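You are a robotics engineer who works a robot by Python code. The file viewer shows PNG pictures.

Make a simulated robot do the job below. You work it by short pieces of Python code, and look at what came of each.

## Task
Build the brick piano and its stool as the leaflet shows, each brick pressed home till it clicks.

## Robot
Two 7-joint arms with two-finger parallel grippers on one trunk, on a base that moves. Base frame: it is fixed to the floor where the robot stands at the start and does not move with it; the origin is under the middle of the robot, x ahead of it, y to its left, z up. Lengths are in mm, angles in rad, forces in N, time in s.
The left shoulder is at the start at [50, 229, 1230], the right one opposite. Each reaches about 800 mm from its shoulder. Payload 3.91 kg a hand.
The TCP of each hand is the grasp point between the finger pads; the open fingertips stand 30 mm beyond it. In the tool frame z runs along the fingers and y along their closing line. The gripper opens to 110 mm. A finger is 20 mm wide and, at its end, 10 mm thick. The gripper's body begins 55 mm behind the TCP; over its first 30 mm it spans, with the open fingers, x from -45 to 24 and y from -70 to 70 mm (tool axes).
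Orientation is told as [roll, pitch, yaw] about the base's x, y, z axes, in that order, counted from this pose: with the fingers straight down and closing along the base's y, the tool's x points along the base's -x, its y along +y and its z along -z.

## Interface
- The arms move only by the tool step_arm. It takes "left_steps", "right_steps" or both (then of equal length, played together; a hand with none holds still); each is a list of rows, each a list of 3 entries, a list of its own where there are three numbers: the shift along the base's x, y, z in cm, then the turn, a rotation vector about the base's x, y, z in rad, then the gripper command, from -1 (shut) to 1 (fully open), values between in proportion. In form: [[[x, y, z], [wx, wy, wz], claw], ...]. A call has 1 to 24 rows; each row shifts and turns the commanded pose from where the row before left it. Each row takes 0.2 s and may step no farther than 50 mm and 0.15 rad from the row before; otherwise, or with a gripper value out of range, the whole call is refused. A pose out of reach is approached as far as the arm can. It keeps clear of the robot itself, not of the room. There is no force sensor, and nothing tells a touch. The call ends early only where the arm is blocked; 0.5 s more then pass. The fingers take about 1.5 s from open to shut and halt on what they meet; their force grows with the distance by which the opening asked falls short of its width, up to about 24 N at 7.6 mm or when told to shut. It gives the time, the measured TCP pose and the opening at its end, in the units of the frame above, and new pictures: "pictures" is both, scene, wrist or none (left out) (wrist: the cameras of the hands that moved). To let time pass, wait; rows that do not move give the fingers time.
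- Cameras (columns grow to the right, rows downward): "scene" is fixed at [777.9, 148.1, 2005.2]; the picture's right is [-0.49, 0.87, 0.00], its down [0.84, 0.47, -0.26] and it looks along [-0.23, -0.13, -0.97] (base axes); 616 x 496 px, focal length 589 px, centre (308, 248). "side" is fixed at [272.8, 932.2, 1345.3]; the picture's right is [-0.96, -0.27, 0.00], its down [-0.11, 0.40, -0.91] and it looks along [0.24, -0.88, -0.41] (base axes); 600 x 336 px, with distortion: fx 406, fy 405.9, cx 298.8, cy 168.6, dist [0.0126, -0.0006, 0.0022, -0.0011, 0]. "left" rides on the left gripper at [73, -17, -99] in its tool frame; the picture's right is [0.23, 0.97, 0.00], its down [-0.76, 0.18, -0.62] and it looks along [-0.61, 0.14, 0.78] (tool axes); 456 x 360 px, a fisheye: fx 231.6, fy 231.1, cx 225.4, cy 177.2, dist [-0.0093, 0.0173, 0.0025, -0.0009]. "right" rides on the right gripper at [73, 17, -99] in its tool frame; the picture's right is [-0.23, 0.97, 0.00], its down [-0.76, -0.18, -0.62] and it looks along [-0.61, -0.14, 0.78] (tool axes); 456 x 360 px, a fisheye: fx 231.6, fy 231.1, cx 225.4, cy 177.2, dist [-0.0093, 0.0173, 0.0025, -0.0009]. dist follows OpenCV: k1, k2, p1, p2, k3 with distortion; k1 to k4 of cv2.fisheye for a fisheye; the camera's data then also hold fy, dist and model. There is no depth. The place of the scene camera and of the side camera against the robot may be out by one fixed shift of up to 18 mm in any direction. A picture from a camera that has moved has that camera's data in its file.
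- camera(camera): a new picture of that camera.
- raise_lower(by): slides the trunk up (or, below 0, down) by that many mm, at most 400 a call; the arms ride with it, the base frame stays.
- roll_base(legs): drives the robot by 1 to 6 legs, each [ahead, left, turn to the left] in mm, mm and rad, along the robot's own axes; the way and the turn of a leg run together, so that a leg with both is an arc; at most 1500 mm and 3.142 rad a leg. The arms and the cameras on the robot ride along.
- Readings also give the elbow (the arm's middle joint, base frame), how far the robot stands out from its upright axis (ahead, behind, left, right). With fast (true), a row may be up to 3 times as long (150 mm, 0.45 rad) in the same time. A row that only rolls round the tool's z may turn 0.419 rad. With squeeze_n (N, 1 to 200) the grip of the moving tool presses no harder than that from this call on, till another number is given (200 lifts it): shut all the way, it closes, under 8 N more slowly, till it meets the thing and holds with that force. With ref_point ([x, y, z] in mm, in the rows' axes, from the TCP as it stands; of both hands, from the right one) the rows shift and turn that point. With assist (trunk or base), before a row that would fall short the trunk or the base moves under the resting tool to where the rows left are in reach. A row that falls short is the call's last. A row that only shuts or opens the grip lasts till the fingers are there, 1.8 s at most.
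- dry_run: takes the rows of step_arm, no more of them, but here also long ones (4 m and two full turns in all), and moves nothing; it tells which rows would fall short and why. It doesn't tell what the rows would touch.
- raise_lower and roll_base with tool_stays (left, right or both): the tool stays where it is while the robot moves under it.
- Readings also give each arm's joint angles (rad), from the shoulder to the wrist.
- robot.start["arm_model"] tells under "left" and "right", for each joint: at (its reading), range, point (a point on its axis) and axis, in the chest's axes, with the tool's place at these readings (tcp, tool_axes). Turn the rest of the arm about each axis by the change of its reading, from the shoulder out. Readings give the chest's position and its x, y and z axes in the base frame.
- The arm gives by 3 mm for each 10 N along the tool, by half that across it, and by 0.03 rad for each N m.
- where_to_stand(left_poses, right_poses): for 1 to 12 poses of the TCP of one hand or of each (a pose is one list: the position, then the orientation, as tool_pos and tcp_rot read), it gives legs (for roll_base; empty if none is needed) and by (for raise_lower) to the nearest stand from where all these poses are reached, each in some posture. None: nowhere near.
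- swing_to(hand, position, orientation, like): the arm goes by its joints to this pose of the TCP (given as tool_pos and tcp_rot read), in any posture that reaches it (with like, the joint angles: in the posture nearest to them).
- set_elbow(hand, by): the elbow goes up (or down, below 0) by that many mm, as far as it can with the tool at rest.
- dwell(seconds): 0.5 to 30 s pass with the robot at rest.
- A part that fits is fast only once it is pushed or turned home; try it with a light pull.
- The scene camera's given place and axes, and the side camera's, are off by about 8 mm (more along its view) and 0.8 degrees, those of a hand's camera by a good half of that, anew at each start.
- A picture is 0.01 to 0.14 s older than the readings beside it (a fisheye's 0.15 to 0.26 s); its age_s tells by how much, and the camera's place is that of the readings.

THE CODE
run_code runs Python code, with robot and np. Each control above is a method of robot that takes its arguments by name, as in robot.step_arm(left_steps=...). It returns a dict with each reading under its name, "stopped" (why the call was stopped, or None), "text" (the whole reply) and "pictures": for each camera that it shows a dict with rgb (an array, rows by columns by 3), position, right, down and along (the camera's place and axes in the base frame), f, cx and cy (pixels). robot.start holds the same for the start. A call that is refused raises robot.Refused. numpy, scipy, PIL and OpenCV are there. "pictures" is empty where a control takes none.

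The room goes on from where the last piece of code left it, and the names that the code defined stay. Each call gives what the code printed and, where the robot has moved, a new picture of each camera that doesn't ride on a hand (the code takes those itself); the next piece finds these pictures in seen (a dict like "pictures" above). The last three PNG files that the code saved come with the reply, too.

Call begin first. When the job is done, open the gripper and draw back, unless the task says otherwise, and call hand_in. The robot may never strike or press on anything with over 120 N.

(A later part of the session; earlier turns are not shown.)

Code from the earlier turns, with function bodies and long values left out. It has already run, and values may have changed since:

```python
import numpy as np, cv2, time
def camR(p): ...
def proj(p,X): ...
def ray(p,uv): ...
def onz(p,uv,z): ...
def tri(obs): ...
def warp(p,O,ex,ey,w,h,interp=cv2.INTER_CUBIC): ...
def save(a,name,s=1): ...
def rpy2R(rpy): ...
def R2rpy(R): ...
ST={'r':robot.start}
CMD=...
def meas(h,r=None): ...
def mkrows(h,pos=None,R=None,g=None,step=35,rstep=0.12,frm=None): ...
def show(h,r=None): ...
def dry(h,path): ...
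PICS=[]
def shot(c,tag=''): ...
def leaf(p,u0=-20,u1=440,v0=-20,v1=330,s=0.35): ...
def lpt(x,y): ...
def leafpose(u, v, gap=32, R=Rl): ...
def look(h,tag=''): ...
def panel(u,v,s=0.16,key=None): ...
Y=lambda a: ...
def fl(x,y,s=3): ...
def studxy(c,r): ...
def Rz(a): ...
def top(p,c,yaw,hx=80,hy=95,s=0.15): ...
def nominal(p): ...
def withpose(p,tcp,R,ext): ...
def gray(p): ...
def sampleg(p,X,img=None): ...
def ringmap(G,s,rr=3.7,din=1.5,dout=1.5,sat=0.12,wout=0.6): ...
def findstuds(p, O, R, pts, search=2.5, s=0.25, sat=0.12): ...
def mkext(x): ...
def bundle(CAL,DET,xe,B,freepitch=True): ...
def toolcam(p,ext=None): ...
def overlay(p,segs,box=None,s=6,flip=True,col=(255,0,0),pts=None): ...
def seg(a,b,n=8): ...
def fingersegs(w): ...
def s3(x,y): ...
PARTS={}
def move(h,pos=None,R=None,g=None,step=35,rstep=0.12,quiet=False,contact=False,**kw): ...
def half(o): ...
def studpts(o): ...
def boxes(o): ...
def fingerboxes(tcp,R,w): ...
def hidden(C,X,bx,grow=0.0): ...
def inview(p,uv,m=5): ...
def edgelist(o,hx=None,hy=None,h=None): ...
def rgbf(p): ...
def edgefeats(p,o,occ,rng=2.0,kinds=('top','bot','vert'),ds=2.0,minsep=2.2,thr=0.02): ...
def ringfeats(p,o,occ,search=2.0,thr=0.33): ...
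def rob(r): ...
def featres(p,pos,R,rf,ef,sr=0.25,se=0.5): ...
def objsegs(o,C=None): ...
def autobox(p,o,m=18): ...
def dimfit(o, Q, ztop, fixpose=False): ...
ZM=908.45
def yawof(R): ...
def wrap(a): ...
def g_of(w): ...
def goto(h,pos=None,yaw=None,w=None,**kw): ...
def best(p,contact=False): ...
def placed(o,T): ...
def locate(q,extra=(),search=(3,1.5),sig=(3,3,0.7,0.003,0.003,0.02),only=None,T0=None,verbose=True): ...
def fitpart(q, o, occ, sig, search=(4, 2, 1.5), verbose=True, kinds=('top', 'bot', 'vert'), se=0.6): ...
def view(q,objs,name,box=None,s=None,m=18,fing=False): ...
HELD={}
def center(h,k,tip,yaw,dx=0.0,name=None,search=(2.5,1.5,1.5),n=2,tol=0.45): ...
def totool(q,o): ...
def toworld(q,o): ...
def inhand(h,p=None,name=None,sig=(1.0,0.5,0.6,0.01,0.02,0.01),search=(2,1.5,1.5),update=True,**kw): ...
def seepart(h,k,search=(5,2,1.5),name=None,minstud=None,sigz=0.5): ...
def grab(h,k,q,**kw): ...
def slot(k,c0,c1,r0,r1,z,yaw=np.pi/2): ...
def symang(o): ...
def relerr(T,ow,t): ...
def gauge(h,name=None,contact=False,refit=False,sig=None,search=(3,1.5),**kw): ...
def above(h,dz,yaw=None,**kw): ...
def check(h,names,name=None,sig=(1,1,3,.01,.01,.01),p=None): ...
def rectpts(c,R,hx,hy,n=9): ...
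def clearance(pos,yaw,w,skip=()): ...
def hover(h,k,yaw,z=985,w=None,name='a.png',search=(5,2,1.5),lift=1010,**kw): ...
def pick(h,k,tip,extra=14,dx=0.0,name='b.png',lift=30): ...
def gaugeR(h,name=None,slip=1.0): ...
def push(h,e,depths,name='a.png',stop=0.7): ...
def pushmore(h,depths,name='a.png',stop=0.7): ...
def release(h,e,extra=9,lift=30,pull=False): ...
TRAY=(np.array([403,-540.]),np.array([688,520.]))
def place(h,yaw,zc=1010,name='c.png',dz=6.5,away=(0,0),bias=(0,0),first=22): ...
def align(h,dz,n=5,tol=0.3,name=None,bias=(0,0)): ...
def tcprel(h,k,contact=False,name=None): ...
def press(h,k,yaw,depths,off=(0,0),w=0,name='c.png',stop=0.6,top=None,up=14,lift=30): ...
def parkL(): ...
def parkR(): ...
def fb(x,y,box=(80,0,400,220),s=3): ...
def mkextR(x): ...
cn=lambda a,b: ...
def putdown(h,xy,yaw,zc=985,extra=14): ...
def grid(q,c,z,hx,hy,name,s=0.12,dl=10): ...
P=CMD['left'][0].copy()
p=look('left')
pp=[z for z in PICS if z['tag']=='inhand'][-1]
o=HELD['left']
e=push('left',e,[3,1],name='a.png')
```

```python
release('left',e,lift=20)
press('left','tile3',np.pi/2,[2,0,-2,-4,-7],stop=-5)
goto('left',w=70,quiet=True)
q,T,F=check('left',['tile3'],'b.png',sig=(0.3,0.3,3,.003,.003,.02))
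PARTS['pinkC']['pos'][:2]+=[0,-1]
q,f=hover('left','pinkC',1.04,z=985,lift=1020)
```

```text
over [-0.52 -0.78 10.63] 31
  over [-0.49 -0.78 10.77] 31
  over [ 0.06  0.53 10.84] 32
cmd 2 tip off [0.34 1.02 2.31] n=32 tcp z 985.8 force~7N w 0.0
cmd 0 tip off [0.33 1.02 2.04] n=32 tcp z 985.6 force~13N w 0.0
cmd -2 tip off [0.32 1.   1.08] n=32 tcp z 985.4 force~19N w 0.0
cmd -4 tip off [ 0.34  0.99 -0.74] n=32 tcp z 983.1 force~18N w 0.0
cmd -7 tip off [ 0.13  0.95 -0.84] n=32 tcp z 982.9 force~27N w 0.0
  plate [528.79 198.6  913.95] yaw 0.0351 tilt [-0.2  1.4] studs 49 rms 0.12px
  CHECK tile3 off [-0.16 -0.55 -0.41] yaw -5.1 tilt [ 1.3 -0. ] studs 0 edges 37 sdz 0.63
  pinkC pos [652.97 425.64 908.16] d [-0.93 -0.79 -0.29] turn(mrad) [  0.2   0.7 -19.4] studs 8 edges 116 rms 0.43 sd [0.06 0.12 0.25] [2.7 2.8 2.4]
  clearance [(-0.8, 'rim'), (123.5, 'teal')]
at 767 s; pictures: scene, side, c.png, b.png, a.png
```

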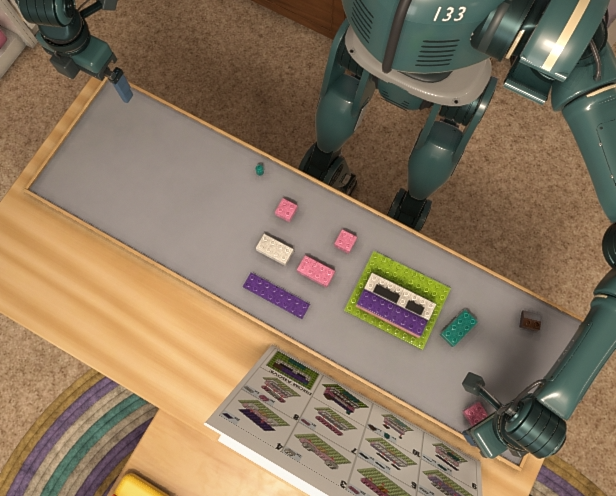

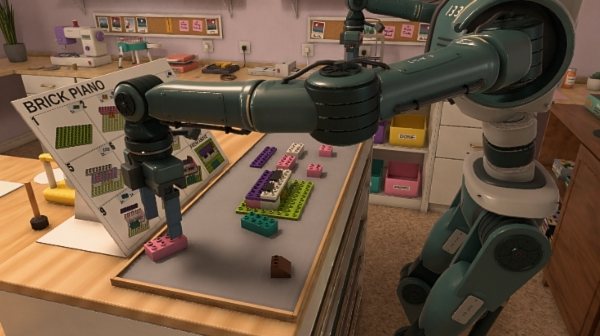

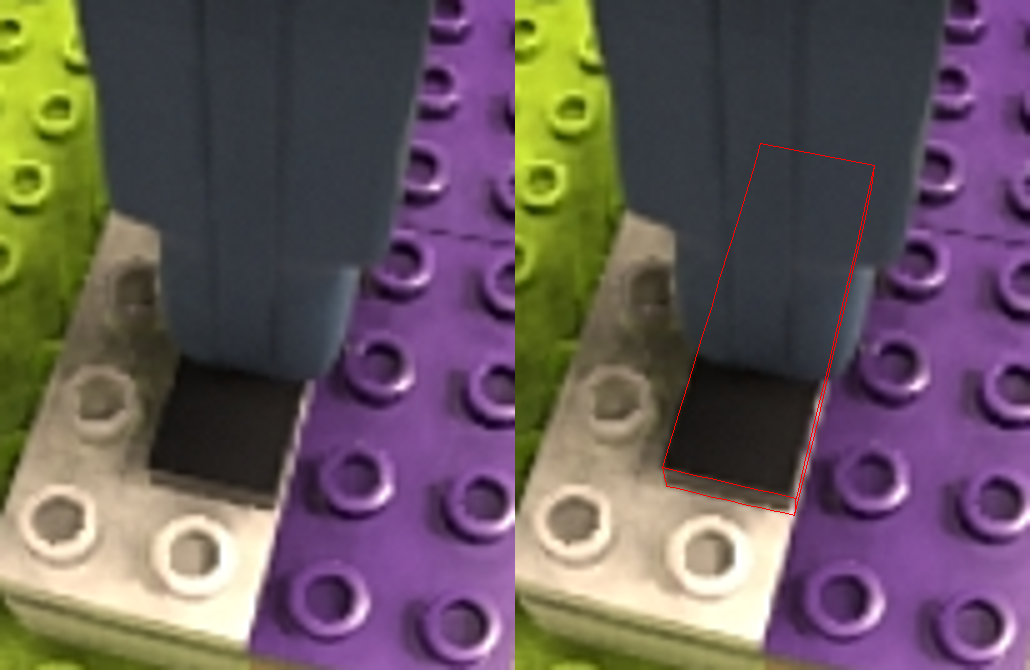

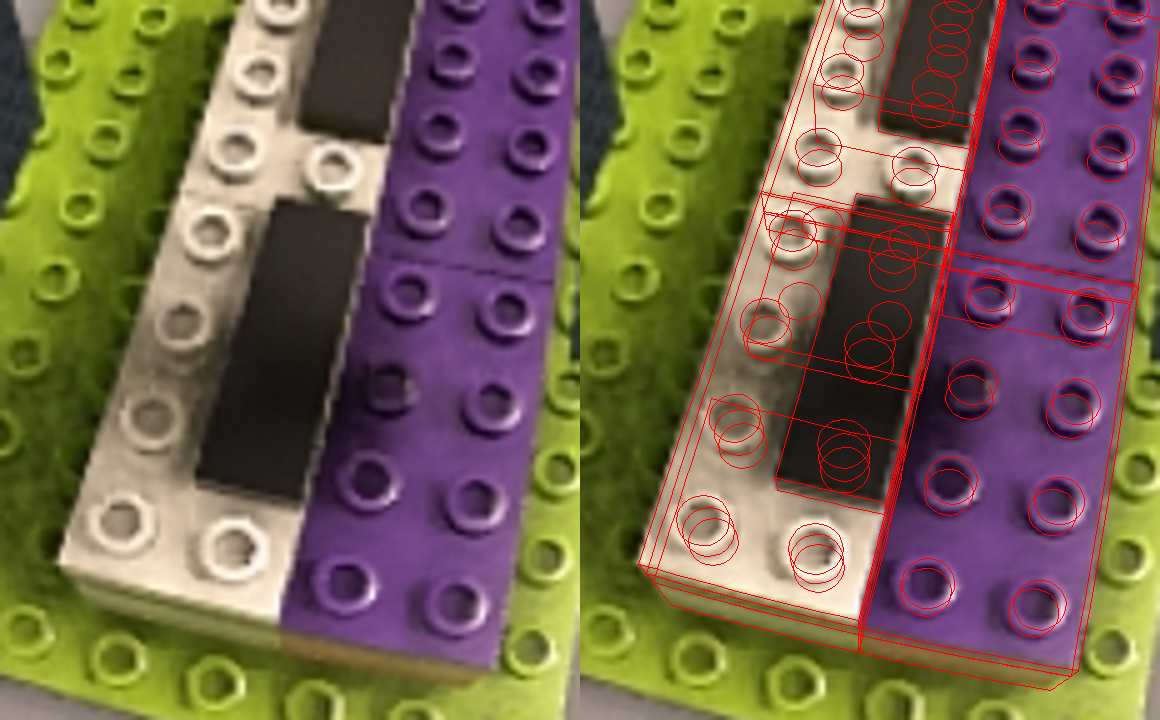

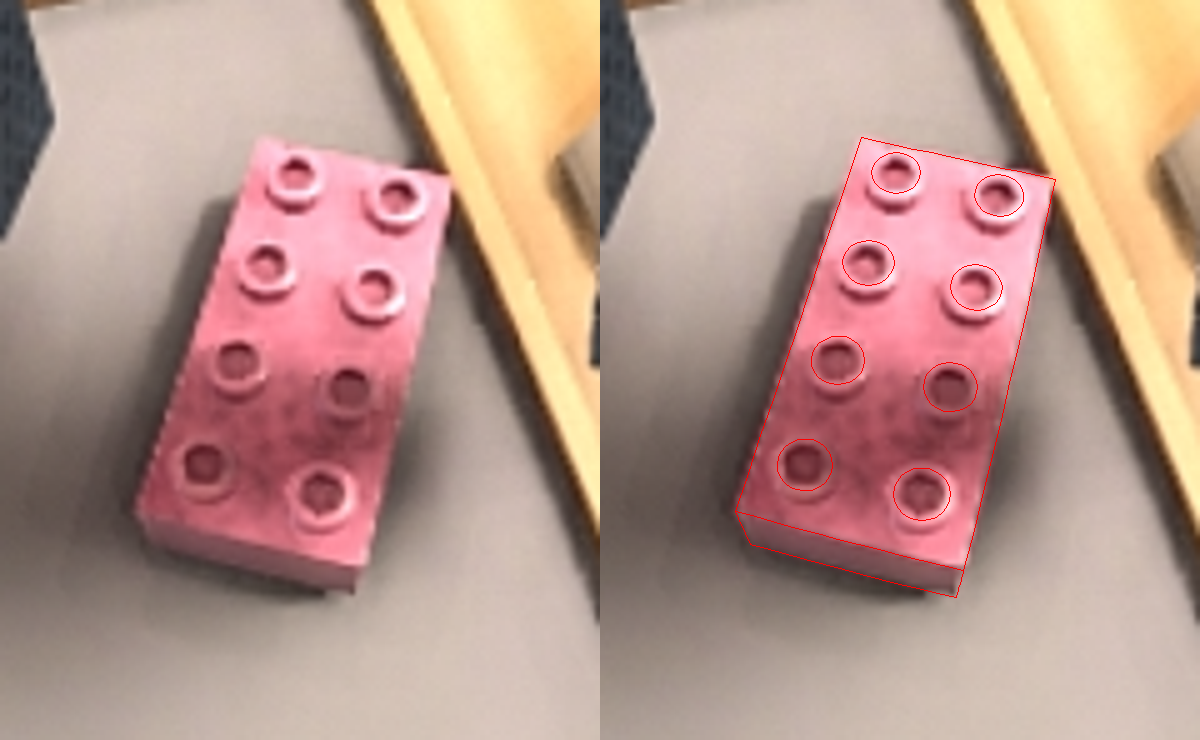

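```python
src=open('lib11.py').read().replace("c=clearance(o['pos']+d,a,wd+extra,[k]); assert c[0][0]>2,c","c=[z for z in clearance(o['pos']+d,a,wd+extra,[k]) if not (z[1]=='rim' and tip>10)]; assert c[0][0]>2,c"); open('lib11.py','w').write(src); exec(src); exec(open('lib12.py').read())
f=pick('left','pinkC',14.3,name='b.png')
q,T,e,da=place('left',np.pi/2,away=(2,0),bias=(0.0,0),first=18,dz=6.2,name=None,zc=1025)
e=push('left',e,[2.5,-2,-6,-9,-11.5,-14],name='a.png')
```

```text
pinkC pos [653.76 425.05 907.91] d [ 0.79 -0.6  -0.54] turn(mrad) [0.8 0.1 0.2] studs 8 edges 120 rms 0.45 sd [0.06 0.11 0.21] [2.7 2.7 2.1]
  pinkC pos [653.72 424.99 907.74] d [-0.03 -0.09 -0.71] turn(mrad) [ 2.3  0.3 -0.3] studs 8 edges 122 rms 0.45 sd [0.05 0.11 0.19] [2.6 2.7 1.9]
  corr [-0.28 -0.01 -0.25] -0.0012
left t=770.5 pos=[653.3 424.3 952.5] rot=[-0.002, 0.0, 1.025] w=30.7 err=[-1.2 -1.2  0.3] rerr=[-0.001 -0.002  0.002] stop=None
  pinkC pos [-0.15  0.16 45.15] d [-0.25  0.01  0.6 ] turn(mrad) [-16.1  -5.7   5.7] studs 8 edges 84 rms 0.55 sd [0.15 0.11 0.25] [8.7 4.7 2.5]
  pinkC pos [ 2.000e-02 -1.100e-01  4.496e+01] d [-0.13 -0.12  0.41] turn(mrad) [-1.  -0.9  5.2] studs 8 edges 85 rms 0.58 sd [0.12 0.06 0.21] [1.9 2.6 2. ]
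  pinkC pos [ 0.1  -0.16 44.8 ] d [ 0.1  -0.06 -0.16] turn(mrad) [-0.8 -1.4 -0.3] studs 7 edges 87 rms 0.48 sd [0.11 0.05 0.19] [1.9 2.4 1.8]
  off [ 0.51 -0.42 22.41] yaw -2.2 tilt [-1.2  4.6] | plate [527.82 198.79 913.89] 0.0358 n=38 | tcp-cmd [-1.2 -0.4  1. ] w 30.7
  off [1.66 0.3  5.73] yaw -2.4 tilt [-2.1  5.2] | plate [528.5  198.21 914.4 ] 0.0369 n=38 | tcp-cmd [-0.5 -0.8 -0.1] w 30.7
  off [ 0.8  -0.25  5.89] yaw 6.2 tilt [-2.4  5.1] | plate [527.84 198.72 914.28] 0.0332 n=38 | tcp-cmd [-0.1 -0.4 -0.9] w 30.7
  off [-0.39 -0.21  6.7 ] yaw -2.2 tilt [-2.2  4.8] | plate [527.72 198.46 914.39] 0.0336 n=37 | tcp-cmd [-2.1 -1.3  0.8] w 30.7
  off [ 0.05 -0.12  6.57] yaw -2.8 tilt [-2.4  5.1] | plate [527.96 198.65 914.15] 0.0349 n=37 | tcp-cmd [-1.2 -0.8  0.7] w 30.7
cmd 2.5  off [-0.12 -0.07  3.53] yaw -2.5 tilt [0.5 6.7] | plate [527.29 199.12 916.14] 0.0360 n=37 | tcp-cmd [-1.2  0.2  3.2] w 30.7
       slip [ 0.    0.01 -0.04] turn [-1. -2. -0.] tcp z 990.0
cmd -2  off [-0.1  -0.01  3.08] yaw -3.3 tilt [1.3 3.8] | plate [527.56 198.97 916.  ] 0.0368 n=38 | tcp-cmd [-1.2  0.1  7.3] w 30.7
       slip [-0.06  0.02  0.11] turn [-1. -1.  1.] tcp z 989.6
cmd -6  off [-0.1  -0.05  2.93] yaw -2.0 tilt [1.7 1.1] | plate [526.95 198.28 915.39] 0.0365 n=38 | tcp-cmd [-1.9 -0.6 10.4] w 30.7
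       slip [-0.02  0.01  0.  ] turn [-1. -2. -0.] tcp z 988.7
cmd -9  off [-0.09 -0.03  2.62] yaw -1.9 tilt [0.6 0.6] | plate [527.04 198.29 915.53] 0.0364 n=38 | tcp-cmd [-1.8 -0.6 13.3] w 30.7
       slip [-0.03 -0.01  0.06] turn [-1. -1. -0.] tcp z 988.6
cmd -11.5  off [ 0.04 -0.23  0.04] yaw -0.6 tilt [-0.8  0.5] | plate [527.98 199.17 914.44] 0.0365 n=37 | tcp-cmd [-0.8  0.3 11.8] w 30.7
       slip [ 0.13 -0.06 -0.26] turn [-0. -0. -2.] tcp z 984.6
HOME
at 788 s; pictures: scene, side, b.png, a.png
```

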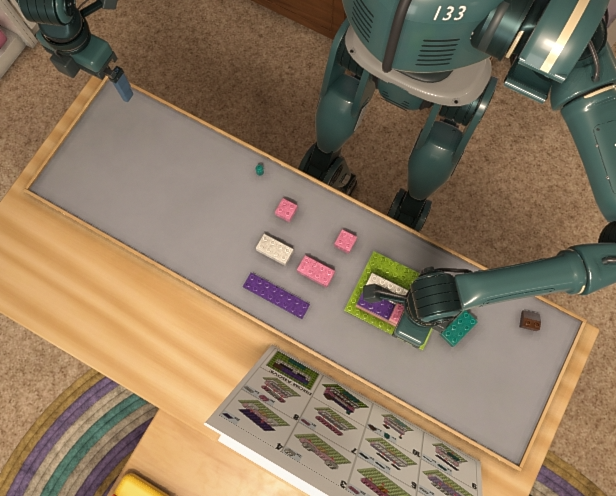

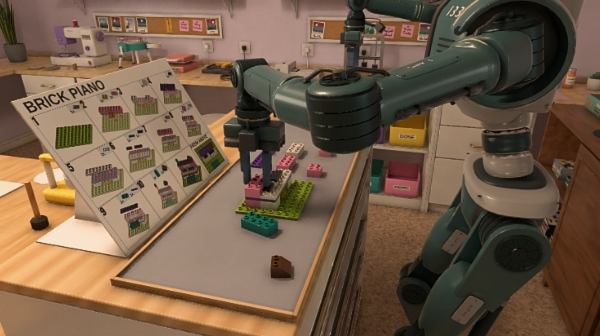

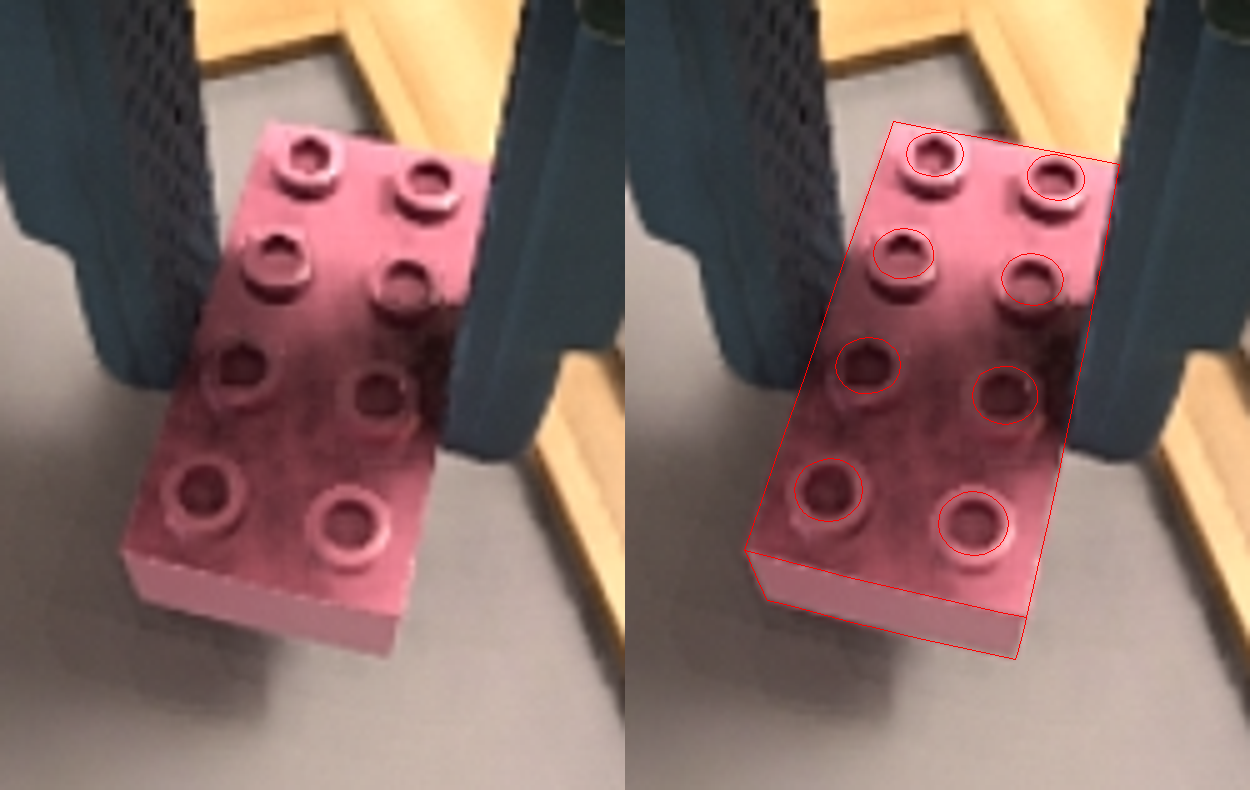

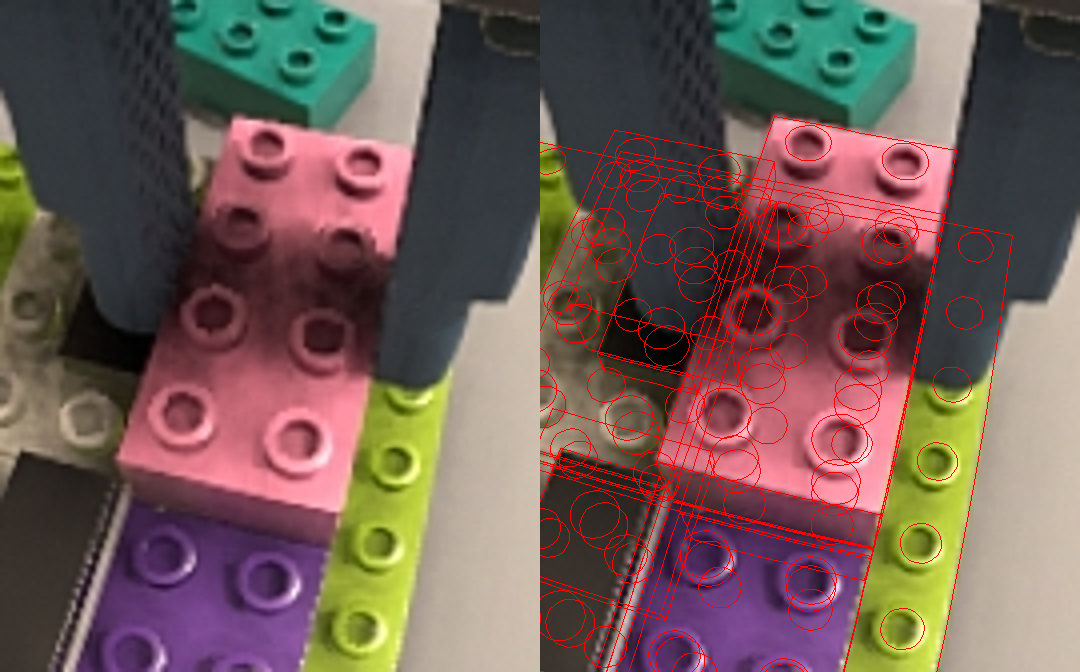

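```python
release('left',e)
q,f=hover('left','pinkD',np.pi/2,z=985,lift=1020,name=None)
f=pick('left','pinkD',14.3,name=None)
q,T,e,da=place('left',np.pi/2,away=(2,-2),bias=(0.0,-0.1),first=24,dz=6.2,name='b.png',zc=1030)
e=push('left',e,[2.5,-2,-6,-9,-11.5,-14],name='a.png')
```

```text
pinkD pos [556.23  40.57 907.71] d [ 1.24  0.57 -0.74] turn(mrad) [-0.2  0.6  3.9] studs 8 edges 116 rms 0.39 sd [0.06 0.12 0.25] [2.7 2.9 2.3]
  clearance [(23.3, 'long'), (32.6, 'pink2')]
  pinkD pos [556.47  40.83 907.44] d [ 0.25  0.25 -1.01] turn(mrad) [1.4 0.8 2.5] studs 8 edges 119 rms 0.47 sd [0.06 0.12 0.22] [2.6 2.9 2.1]
  pinkD pos [556.45  40.58 907.42] d [-0.01 -0.27 -1.03] turn(mrad) [ 2.2  0.8 -0.8] studs 8 edges 121 rms 0.46 sd [0.05 0.11 0.19] [2.5 2.8 1.9]
  corr [-0.22 -0.36 -0.96] 0.0005
  pinkD pos [556.06  39.77 907.57] d [-0.38 -0.83 -0.88] turn(mrad) [ 1.8  0.8 -0. ] studs 8 edges 122 rms 0.45 sd [0.05 0.11 0.19] [2.5 2.8 2. ]
  corr [-0.16 -0.43  0.04] 0.0002
left t=797.9 pos=[555.1  39.3 952.7] rot=[0.002, 0.005, 1.573] w=30.7 err=[-1.8 -1.4  1.5] rerr=[-0.005  0.002 -0.003] stop=None
  pinkD pos [ 2.000e-02 -1.100e-01  4.459e+01] d [-0.18 -0.17  0.33] turn(mrad) [ -6.4 -10.1   5.1] studs 8 edges 86 rms 0.55 sd [0.15 0.12 0.25] [8.7 4.5 2.4]
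  pinkD pos [ 0.22 -0.21 44.41] d [-0.05 -0.21  0.14] turn(mrad) [-0.7 -2.5  3.7] studs 8 edges 87 rms 0.58 sd [0.12 0.06 0.2 ] [1.9 2.5 2. ]
  pinkD pos [ 0.19 -0.19 44.55] d [-0.03  0.01  0.15] turn(mrad) [-0.3 -1.   0.5] studs 8 edges 87 rms 0.52 sd [0.11 0.05 0.19] [1.9 2.5 1.8]
  off [-1.55 -0.37 27.94] yaw 2.8 tilt [ 1.1 -0.1] | plate [528.88 198.99 914.31] 0.0342 n=26 | tcp-cmd [-1.1 -0.7  1.2] w 30.7
  off [ 1.71 -2.17  7.5 ] yaw 3.2 tilt [-0.5 -1.1] | plate [529.14 199.26 913.92] 0.0321 n=24 | tcp-cmd [-1.2 -0.5  2.1] w 30.7
  off [ 0.79 -0.3   5.56] yaw -5.6 tilt [-2.6 -0.2] | plate [528.6  199.48 914.56] 0.0356 n=24 | tcp-cmd [-0.9  0.4  1.7] w 30.7
  off [0.56 0.1  5.65] yaw 2.8 tilt [-1.8  2. ] | plate [528.78 198.67 914.97] 0.0339 n=21 | tcp-cmd [-0.1 -0.9  2.2] w 30.7
  off [-0.32 -0.49  6.44] yaw 2.8 tilt [-1.7  2.4] | plate [528.71 199.02 914.35] 0.0324 n=20 | tcp-cmd [-1.4 -1.4  1.7] w 30.7
  off [-0.26 -0.3   6.35] yaw -5.4 tilt [-2.7  3.1] | plate [528.76 198.97 914.34] 0.0348 n=21 | tcp-cmd [-1.6 -1.6  1.8] w 30.7
  off [-0.3   0.05  5.96] yaw 2.9 tilt [-1.9  1.7] | plate [529.16 198.92 914.57] 0.0349 n=21 | tcp-cmd [-1.3 -1.1  1.7] w 30.7
cmd 2.5  off [-0.23  0.01  3.6 ] yaw -2.0 tilt [ 3.6 -0.6] | plate [528.63 198.76 915.  ] 0.0395 n=22 | tcp-cmd [-0.8 -0.5  2.1] w 30.7
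       slip [-0.05 -0.03 -0.1 ] turn [-1. -3. -0.] tcp z 988.6
cmd -2  off [-0.19  0.1   3.12] yaw -1.4 tilt [ 2.3 -1.5] | plate [528.55 198.79 915.29] 0.0396 n=24 | tcp-cmd [-0.8 -0.5  6.3] w 30.7
       slip [-0.06 -0.02 -0.1 ] turn [-1. -4. -0.] tcp z 988.3
cmd -6  off [-0.22  0.07  2.95] yaw -1.8 tilt [ 3.2 -3.8] | plate [527.73 198.71 916.16] 0.0401 n=24 | tcp-cmd [-1.7 -0.6 11.1] w 30.7
       slip [-0.09 -0.   -0.02] turn [-1. -4. -0.] tcp z 989.1
cmd -9  off [-0.19  0.05  2.74] yaw -1.8 tilt [ 0.8 -3.6] | plate [527.97 198.54 915.98] 0.0375 n=24 | tcp-cmd [-1.6 -0.6 13.8] w 30.7
       slip [-0.05 -0.   -0.05] turn [-1. -3. -1.] tcp z 988.8
cmd -11.5  off [-0.19  0.08 -0.24] yaw -1.5 tilt [-2.2 -7.2] | plate [528.39 199.1  915.02] 0.0409 n=23 | tcp-cmd [-1.1 -0.1 12.6] w 30.7
       slip [-0.11  0.03  0.31] turn [-0. -0. -1.] tcp z 985.1
HOME
at 816 s; pictures: scene, side, b.png, a.png
```

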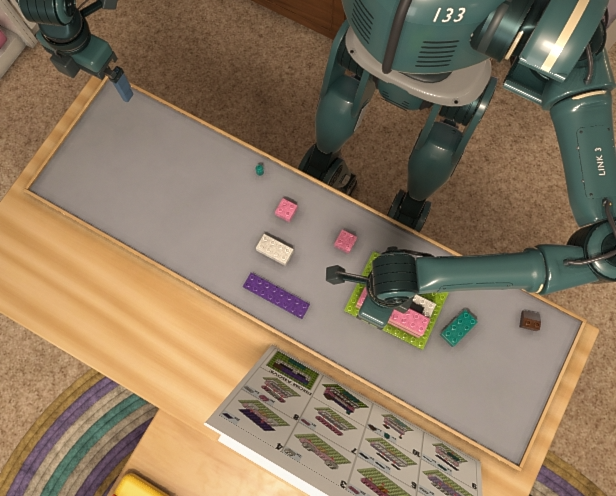

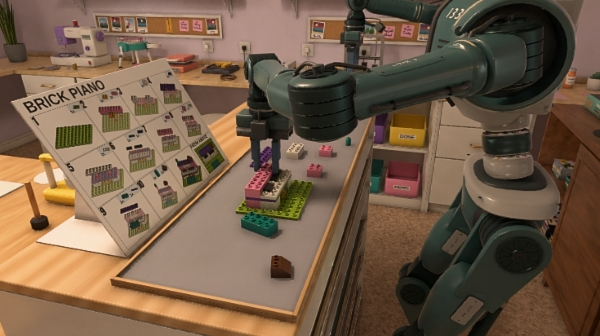

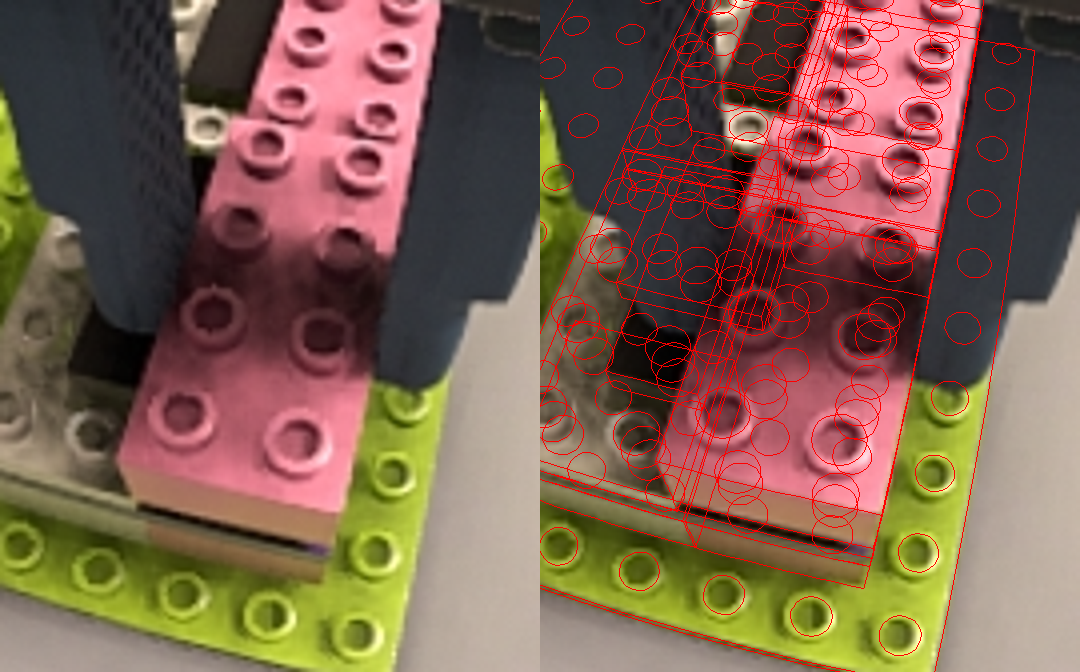

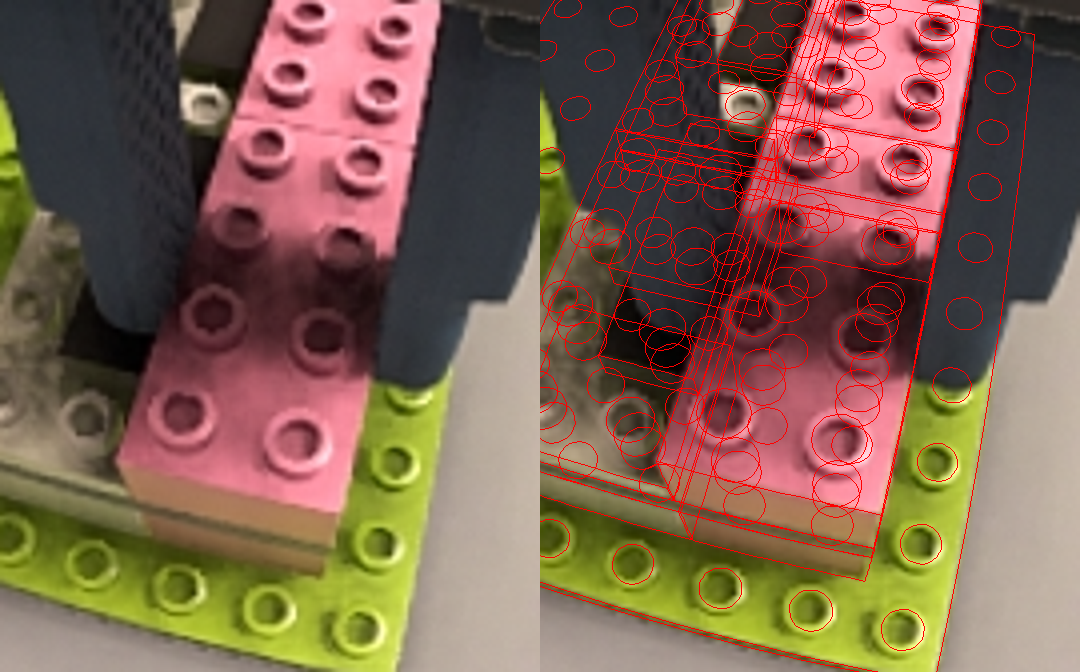

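```python
release('left',e)
q,f=hover('left','pink1',np.pi/2,z=985,lift=1020,name=None)
f=pick('left','pink1',7,name=None)
q,T,e,da=place('left',np.pi/2,bias=(-0.1,0),first=14,dz=6.2,name=None,zc=1030)
e=push('left',e,[2.5,-1,-4,-6.5,-9],name='a.png')
assert e[2]<0.7
e=pushmore('left',[-8],name='a.png')
release('left',e)
q,f=hover('left','wbrick',np.pi/2,z=985,lift=1040,name=None)
f=pick('left','wbrick',7,name=None)
q,T,e,da=place('left',np.pi/2,away=(0,-2),bias=(-0.1,-0.1),first=24,dz=6.2,name=None,zc=1040)
e=push('left',e,[2.5,-2,-6,-9,-11.5,-14],name='b.png')
```

```text
pink1 pos [478.1  -67.46 907.71] d [ 3.11  2.54 -0.74] turn(mrad) [0.7 0.6 2.4] studs 4 edges 93 rms 0.46 sd [0.07 0.17 0.35] [2.9 2.9 5.3]
  clearance [(28.3, 'wbrick'), (47.3, 'rim')]
  pink1 pos [478.31 -67.12 907.85] d [ 0.22  0.33 -0.6 ] turn(mrad) [ 1.4  0.7 -3.3] studs 4 edges 92 rms 0.50 sd [0.07 0.18 0.32] [2.9 2.9 5.2]
  pink1 pos [478.2  -68.23 907.84] d [-0.1  -1.11 -0.61] turn(mrad) [-0.2  0.9  8.5] studs 4 edges 92 rms 0.53 sd [0.07 0.17 0.26] [2.9 2.9 4.9]
  corr [-0.15 -1.07 -0.39] 0.0103
  pink1 pos [478.68 -67.97 907.62] d [ 0.49  0.27 -0.83] turn(mrad) [-0.7  0.7 -0.6] studs 4 edges 93 rms 0.52 sd [0.07 0.16 0.26] [2.8 2.8 4.7]
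  corr [ 0.22  0.07 -0.34] 0.0008
left t=827.1 pos=[477.8 -68.6 945.9] rot=[-0.001, 0.004, 1.575] w=30.7 err=[-1.  -0.9  1.6] rerr=[-0.004 -0.001 -0.005] stop=None
  pink1 pos [-0.67 -0.1  37.54] d [-0.42 -0.15  0.2 ] turn(mrad) [-5.1 -9.5  4.3] studs 4 edges 64 rms 0.55 sd [0.22 0.15 0.35] [10.7  7.5  8.3]
  pink1 pos [-0.54 -0.1  37.57] d [-0.37 -0.1   0.23] turn(mrad) [-0.4 -1.2  1. ] studs 4 edges 65 rms 0.57 sd [0.17 0.08 0.29] [1.9 2.8 3.3]
  pink1 pos [-0.54 -0.05 37.74] d [0.01 0.05 0.17] turn(mrad) [ 0.2 -0.8 -0.6] studs 4 edges 62 rms 0.53 sd [0.15 0.07 0.25] [1.9 2.8 2.6]
  off [-0.08 -0.43 17.1 ] yaw -1.5 tilt [0.5 0.7] | plate [527.98 198.84 915.03] 0.0382 n=40 | tcp-cmd [-2.5 -1.2  1.2] w 30.7
  off [-0.2  -0.34  6.91] yaw -1.5 tilt [1.1 1.4] | plate [528.17 199.07 915.05] 0.0387 n=40 | tcp-cmd [-2.7 -1.6  1.9] w 30.7
  off [-0.14 -0.23  7.16] yaw -0.8 tilt [1.  1.2] | plate [528.23 199.15 914.54] 0.0385 n=40 | tcp-cmd [-2.8 -1.8  2.4] w 30.7
  off [-0.16 -0.27  7.09] yaw -1.1 tilt [0.8 1.1] | plate [528.28 199.23 914.22] 0.0391 n=40 | tcp-cmd [-2.8 -2.   3.1] w 30.7
cmd 2.5  off [-0.06  0.05  2.92] yaw -0.4 tilt [2.  0.4] | plate [528.66 198.04 915.28] 0.0385 n=39 | tcp-cmd [-0.7 -1.7  2.8] w 30.7
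       slip [-0.   -0.1   0.06] turn [-0. -1. -0.] tcp z 1000.9
cmd -1  off [-0.08  0.07  2.69] yaw 0.5 tilt [ 1.2 -3.4] | plate [528.7  198.   915.21] 0.0394 n=39 | tcp-cmd [-0.8 -1.6  5.9] w 30.7
       slip [-0.03 -0.08  0.02] turn [ 0. -1. -1.] tcp z 1000.5
cmd -4  off [-0.08  0.07  0.63] yaw -0.3 tilt [-0.2 -2.9] | plate [527.17 197.85 915.2 ] 0.0396 n=39 | tcp-cmd [-2.3 -1.6  6.7] w 30.7
       slip [ 0.   -0.04 -0.07] turn [-1. -1. -0.] tcp z 998.3
HOME
cmd -8  off [-0.06 -0.02 -0.02] yaw 0.6 tilt [ 0.9 -2.9] | plate [526.85 198.61 914.68] 0.0397 n=39 | tcp-cmd [-2.6 -1.   9.4] w 30.7
       slip [ 0.07 -0.05 -0.26] turn [-1. -1. -1.] tcp z 997.0
HOME
  wbrick pos [558.47 -47.64 907.7 ] d [ 3.47  2.36 -0.75] turn(mrad) [-0.2  0.1  7.7] studs 8 edges 118 rms 0.37 sd [0.06 0.13 0.25] [2.6 2.9 2.3]
  clearance [(20.8, 'long'), (88.9, 'pink2')]
  wbrick pos [558.04 -47.55 908.1 ] d [-0.42  0.08 -0.35] turn(mrad) [ 1.   1.2 -1.4] studs 8 edges 119 rms 0.45 sd [0.06 0.11 0.21] [2.5 2.8 2.1]
  wbrick pos [558.42 -47.68 907.79] d [ 0.41 -0.15 -0.66] turn(mrad) [ 1.5  2.8 -1.2] studs 8 edges 124 rms 0.55 sd [0.05 0.11 0.18] [2.4 2.8 1.9]
  corr [ 0.39  0.46 -0.99] -0.0021
  wbrick pos [557.61 -47.77 907.57] d [-0.79 -0.11 -0.88] turn(mrad) [ 2.   1.9 -2.3] studs 8 edges 124 rms 0.54 sd [0.05 0.11 0.18] [2.4 2.8 2. ]
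  corr [-0.66 -0.22 -0.17] -0.0036
  wbrick pos [558.71 -47.14 907.63] d [ 1.13  0.62 -0.82] turn(mrad) [1.4 2.7 3.9] studs 8 edges 125 rms 0.57 sd [0.05 0.11 0.18] [2.5 2.8 2. ]
  corr [ 0.36  0.42 -0.21] 0.0053
left t=854.3 pos=[557.5 -47.6 946. ] rot=[0.0, 0.002, 1.571] w=30.6 err=[-1.4 -0.1  1.9] rerr=[-0.002  0.     0.001] stop=None
  wbrick pos [-0.8   0.23 37.61] d [-0.27  0.02  0.4 ] turn(mrad) [-22.   -6.7  -5.5] studs 8 edges 89 rms 0.62 sd [0.15 0.1  0.23] [7.5 4.3 2.4]
  wbrick pos [-0.65 -0.16 37.48] d [-0.16 -0.17  0.27] turn(mrad) [-1.  -1.6 -1.5] studs 8 edges 88 rms 0.63 sd [0.12 0.06 0.19] [1.9 2.5 1.9]
  wbrick pos [-0.63 -0.1  37.43] d [ 0.04  0.05 -0.04] turn(mrad) [-0.8 -2.4  0.2] studs 7 edges 87 rms 0.56 sd [0.11 0.06 0.18] [1.9 2.4 1.8]
  off [-2.13  1.27 28.04] yaw -2.2 tilt [3.8 4.4] | plate [528.67 197.26 914.08] 0.0399 n=35 | tcp-cmd [-3.7 -1.   0.7] w 30.6
  off [-0.66 -2.36  6.82] yaw -1.2 tilt [3.3 3.1] | plate [529.53 198.02 914.14] 0.0398 n=36 | tcp-cmd [-3.   0.2  1. ] w 30.6
  off [-0.17 -1.1   6.  ] yaw -1.4 tilt [4.  3.7] | plate [529.6  198.23 914.62] 0.0404 n=36 | tcp-cmd [-2.5 -1.4  1.2] w 30.6
  off [0.26 0.36 6.89] yaw -1.5 tilt [3.8 3.3] | plate [529.26 198.17 914.26] 0.0409 n=35 | tcp-cmd [-2.4 -0.1  2.2] w 30.6
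  off [0.26 0.36 5.66] yaw 7.5 tilt [3.8 5. ] | plate [529.44 198.23 914.21] 0.0372 n=35 | tcp-cmd [-1.6  0.4  0.2] w 30.6
  off [-0.16 -1.08  6.76] yaw -1.7 tilt [2.6 4.4] | plate [529.44 198.22 914.19] 0.0380 n=35 | tcp-cmd [-1.7 -2.2  2. ] w 30.6
  off [0.25 0.36 5.64] yaw -1.4 tilt [4.1 4.2] | plate [528.72 198.37 914.14] 0.0395 n=35 | tcp-cmd [-2.7  0.3 -0.1] w 30.6
cmd 2.5  off [-0.11 -0.03  3.79] yaw -3.6 tilt [4.6 3.2] | plate [528.95 196.91 914.91] 0.0417 n=36 | tcp-cmd [-1.3 -1.5  1.7] w 30.6
       slip [ 0.17 -0.09 -0.32] turn [-1.  0. -3.] tcp z 1000.6
cmd -2  off [-0.08 -0.02  3.26] yaw -3.6 tilt [3.9 0.5] | plate [527.75 198.51 914.62] 0.0427 n=36 | tcp-cmd [-2.6  0.1  5.4] w 30.6
       slip [ 0.16 -0.09 -0.3 ] turn [-1.  0. -3.] tcp z 999.8
cmd -6  off [-0.07 -0.02  2.96] yaw -3.8 tilt [ 5.1 -3.4] | plate [527.64 198.44 914.8 ] 0.0423 n=36 | tcp-cmd [-2.7 -0.   9.2] w 30.6
       slip [ 0.17 -0.11 -0.33] turn [-1.  0. -2.] tcp z 999.6
cmd -9  off [-0.06 -0.05  2.73] yaw -3.5 tilt [ 4.8 -2.3] | plate [527.76 198.48 914.71] 0.0419 n=36 | tcp-cmd [-2.6 -0.  11.9] w 30.6
       slip [ 0.18 -0.09 -0.34] turn [-1.  0. -2.] tcp z 999.3
cmd -11.5  off [-0.06 -0.11 -0.06] yaw -2.9 tilt [-0.2 -1.5] | plate [527.12 197.67 915.25] 0.0418 n=36 | tcp-cmd [-3.1 -0.8 12.2] w 30.6
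       slip [ 0.28 -0.07 -0.25] turn [-1.  5. -2.] tcp z 997.1
HOME
at 874 s; pictures: scene, side, a.png, b.png
```

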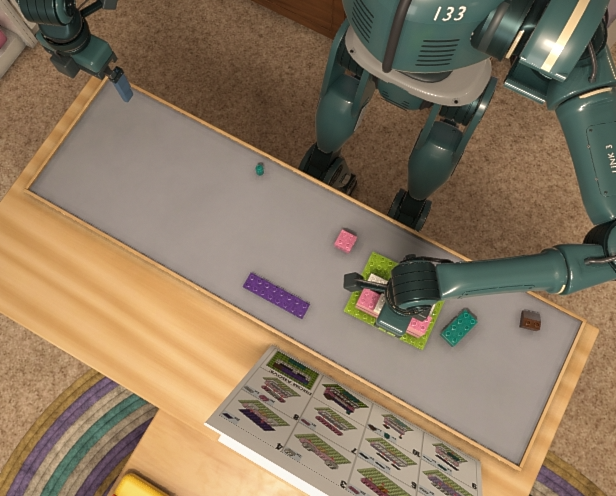

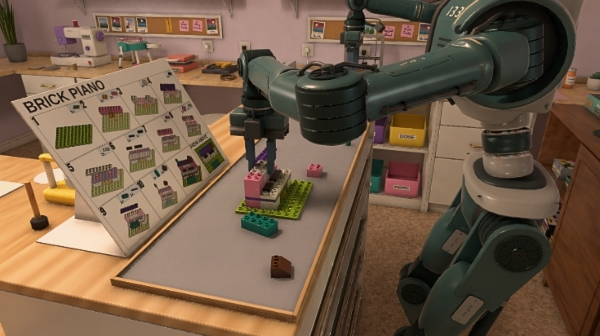

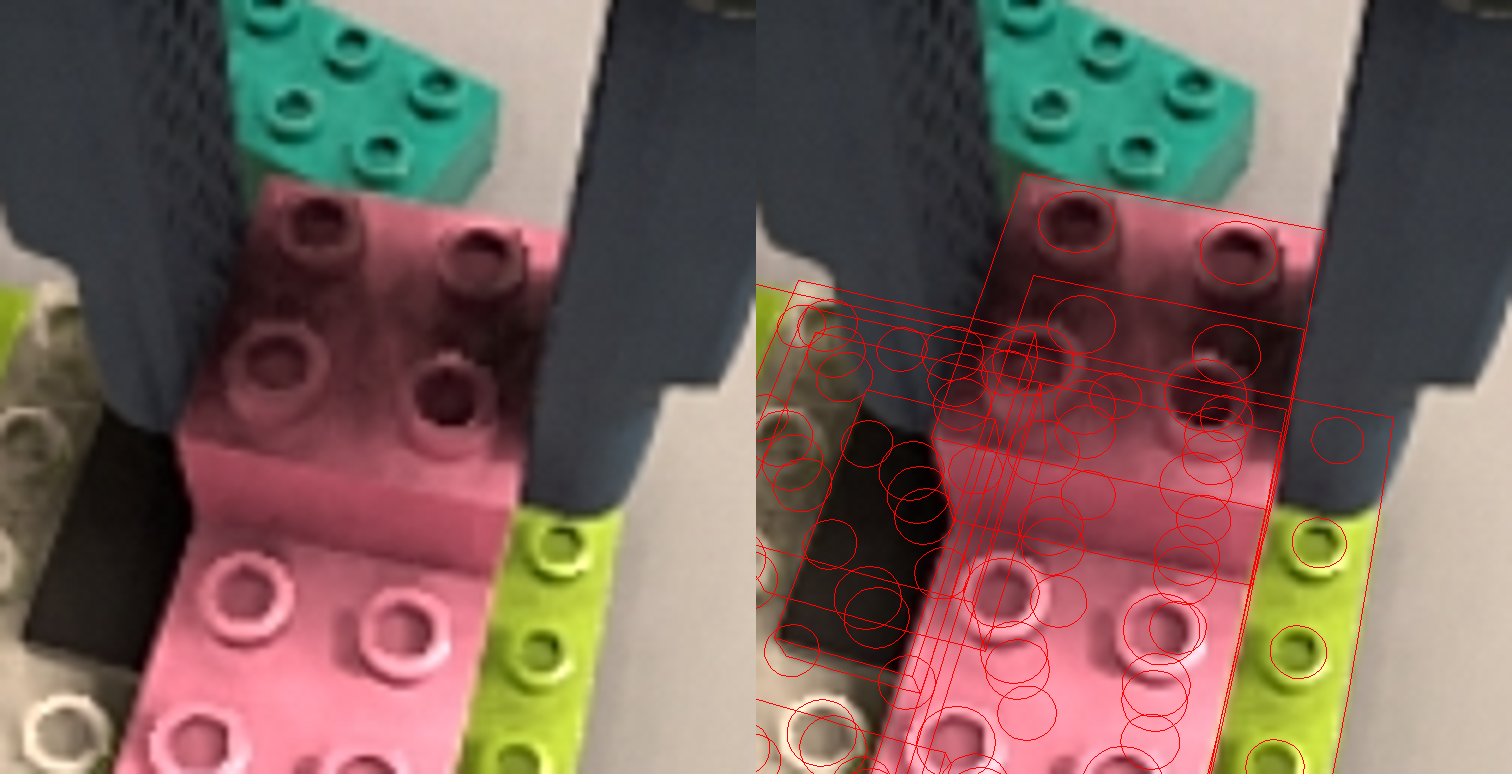

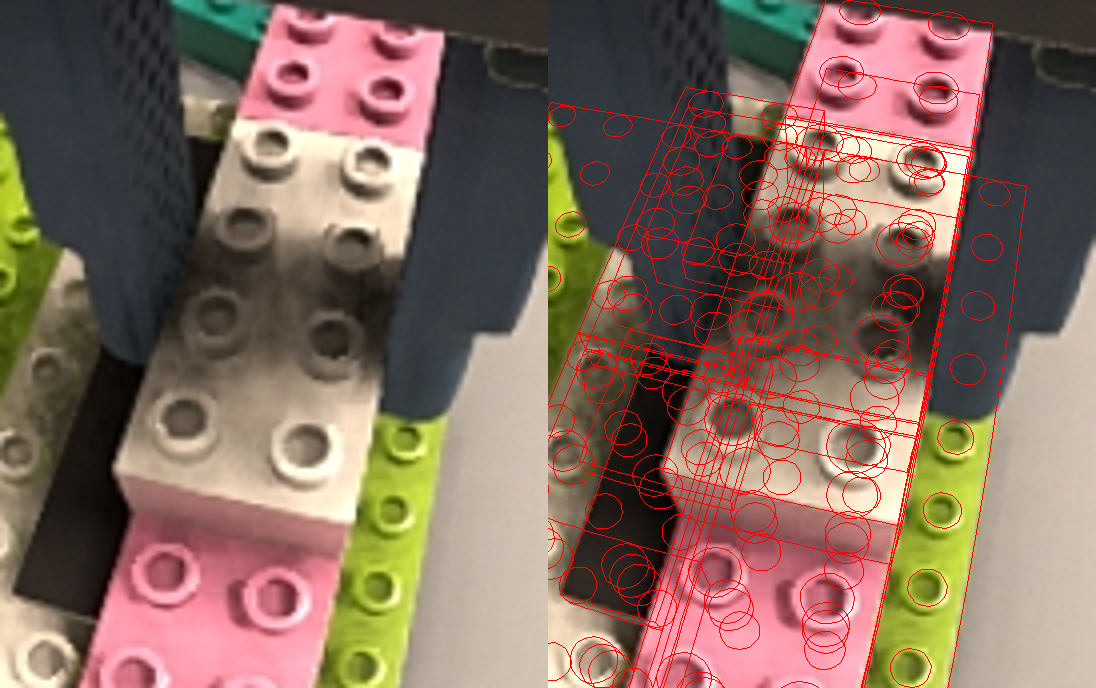

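```python
release('left',e)
PARTS['pink2']['pos'][:2]+=[2,2]
q,f=hover('left','pink2',np.pi/2,z=985,lift=1040,name=None)
f=pick('left','pink2',7,name=None)
q,T,e,da=place('left',np.pi/2,away=(0,-2),bias=(-0.1,-0.1),first=24,dz=6.2,name=None,zc=1040)
e=push('left',e,[2.5,-1,-4,-6.5,-9],name='a.png')
assert e[2]<0.7
e=pushmore('left',[-8],name='a.png')
release('left',e)
goto('left',w=80,quiet=True)
q,T,F=check('left',['pink2','wbrick'],None,sig=(0.3,0.3,3,.01,.01,.02))
o=PARTS['teal']; o['pos'][:2]=[521.9,320.0]; o['R']=Rz(2.833)
print(clearance(o['pos'],2.833-np.pi/2,78,['teal']),clearance(o['pos'],2.833,46,['teal']))
```

```text
pink2 pos [478.43  61.35 907.97] d [ 1.43 -0.66 -0.48] turn(mrad) [1.4 0.5 4.4] studs 4 edges 93 rms 0.50 sd [0.08 0.17 0.35] [2.9 2.9 5.6]
  clearance [(44.9, 'base'), (47.6, 'rim')]
  pink2 pos [479.09  61.15 907.68] d [ 0.67 -0.21 -0.77] turn(mrad) [ 0.8  0.7 -1.6] studs 4 edges 92 rms 0.60 sd [0.07 0.18 0.32] [2.9 2.9 5.2]
  pink2 pos [479.27  61.23 907.81] d [ 0.19  0.09 -0.64] turn(mrad) [-0.1  1.1  4. ] studs 4 edges 92 rms 0.48 sd [0.07 0.16 0.25] [2.8 2.8 4.6]
  corr [ 0.61 -0.22 -0.72] 0.0039
  pink2 pos [479.12  61.68 907.56] d [-0.15  0.45 -0.89] turn(mrad) [-0.8  0.7  4.2] studs 4 edges 93 rms 0.60 sd [0.07 0.17 0.26] [2.8 2.8 4.9]
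  corr [-0.63  0.16  0.35] 0.0065
  pink2 pos [478.9   61.87 907.96] d [-0.21  0.2  -0.49] turn(mrad) [-0.3  1.4 -1.9] studs 4 edges 91 rms 0.56 sd [0.07 0.16 0.26] [2.8 2.9 4.7]
  corr [0.25 0.7  0.26] -0.0028
left t=886.0 pos=[478.5  62.4 945.5] rot=[0.001, 0.003, 1.583] w=30.9 err=[-1.4  0.3  0.9] rerr=[-0.003  0.001  0.   ] stop=None
  pink2 pos [ 0.16  0.05 37.52] d [ 1.   -0.07  0.79] turn(mrad) [-13.   -8.6  11.8] studs 4 edges 65 rms 0.55 sd [0.22 0.16 0.35] [10.1  7.3  8.8]
  pink2 pos [3.300e-01 1.000e-02 3.739e+01] d [1.1  0.   0.65] turn(mrad) [-0.5 -0.7  2. ] studs 4 edges 66 rms 0.59 sd [0.17 0.08 0.3 ] [1.9 2.8 3.5]
  pink2 pos [ 3.40e-01 -1.00e-02  3.74e+01] d [ 0.02 -0.03  0.01] turn(mrad) [-0.7 -0.9  1.7] studs 4 edges 67 rms 0.68 sd [0.15 0.07 0.26] [1.9 2.8 2.7]
  off [-1.92 -0.53 28.03] yaw -3.1 tilt [-1.4 -1. ] | plate [529.46 197.64 914.22] 0.0416 n=24 | tcp-cmd [-2.6 -0.8  0.7] w 30.9
  off [ 0.51 -1.84  6.13] yaw -4.3 tilt [-1.1 -1.3] | plate [528.66 197.34 914.72] 0.0439 n=21 | tcp-cmd [-3.  -0.7  0.5] w 30.9
  off [-0.17 -0.4   6.14] yaw 5.4 tilt [-3.1  0.2] | plate [529.59 197.84 914.43] 0.0410 n=22 | tcp-cmd [-2.1 -0.1 -0.3] w 30.9
  off [-0.23 -0.45  6.14] yaw -4.3 tilt [-2.7 -0.9] | plate [529.47 197.93 914.5 ] 0.0442 n=22 | tcp-cmd [-2.1 -0.3 -0.3] w 30.9
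cmd 2.5  off [ 0.06 -0.73  3.94] yaw -4.7 tilt [ 1.4 -1.5] | plate [527.87 197.74 914.41] 0.0444 n=21 | tcp-cmd [-2.3 -0.4  1.2] w 30.9
       slip [ 0.14 -0.15 -0.09] turn [-1. -1. -0.] tcp z 1000.4
cmd -1  off [ 0.06 -0.8   3.99] yaw -4.6 tilt [ 3.6 -1.8] | plate [527.86 197.87 914.47] 0.0421 n=21 | tcp-cmd [-2.3 -0.5  4.7] w 30.9
       slip [ 0.17 -0.13 -0.16] turn [-1. -0.  0.] tcp z 1000.4
cmd -4  off [ 0.04 -0.75  3.87] yaw -4.2 tilt [ 5.3 -2.1] | plate [527.87 197.85 914.48] 0.0420 n=22 | tcp-cmd [-2.3 -0.6  7.6] w 30.9
       slip [ 0.14 -0.12 -0.12] turn [-1. -0. -0.] tcp z 1000.3
cmd -6.5  off [ 0.1  -0.65  3.82] yaw -4.2 tilt [ 1.7 -2.8] | plate [527.78 197.52 914.48] 0.0416 n=21 | tcp-cmd [-2.4 -0.6 10.1] w 30.9
       slip [ 0.14 -0.13 -0.11] turn [-1. -1.  0.] tcp z 1000.3
cmd -9  off [ 0.11 -0.77  3.82] yaw -4.3 tilt [ 3.6 -6.5] | plate [527.93 197.78 914.51] 0.0431 n=21 | tcp-cmd [-2.4 -0.6 12.5] w 30.9
       slip [ 0.13 -0.11 -0.2 ] turn [-1. -2. -0.] tcp z 1000.2
Traceback (most recent call last):
  File "code67", line 8, in <module>
    assert e[2]<0.7
           ^^^^^^^^
AssertionError
at 901 s; pictures: scene, side, a.png
```

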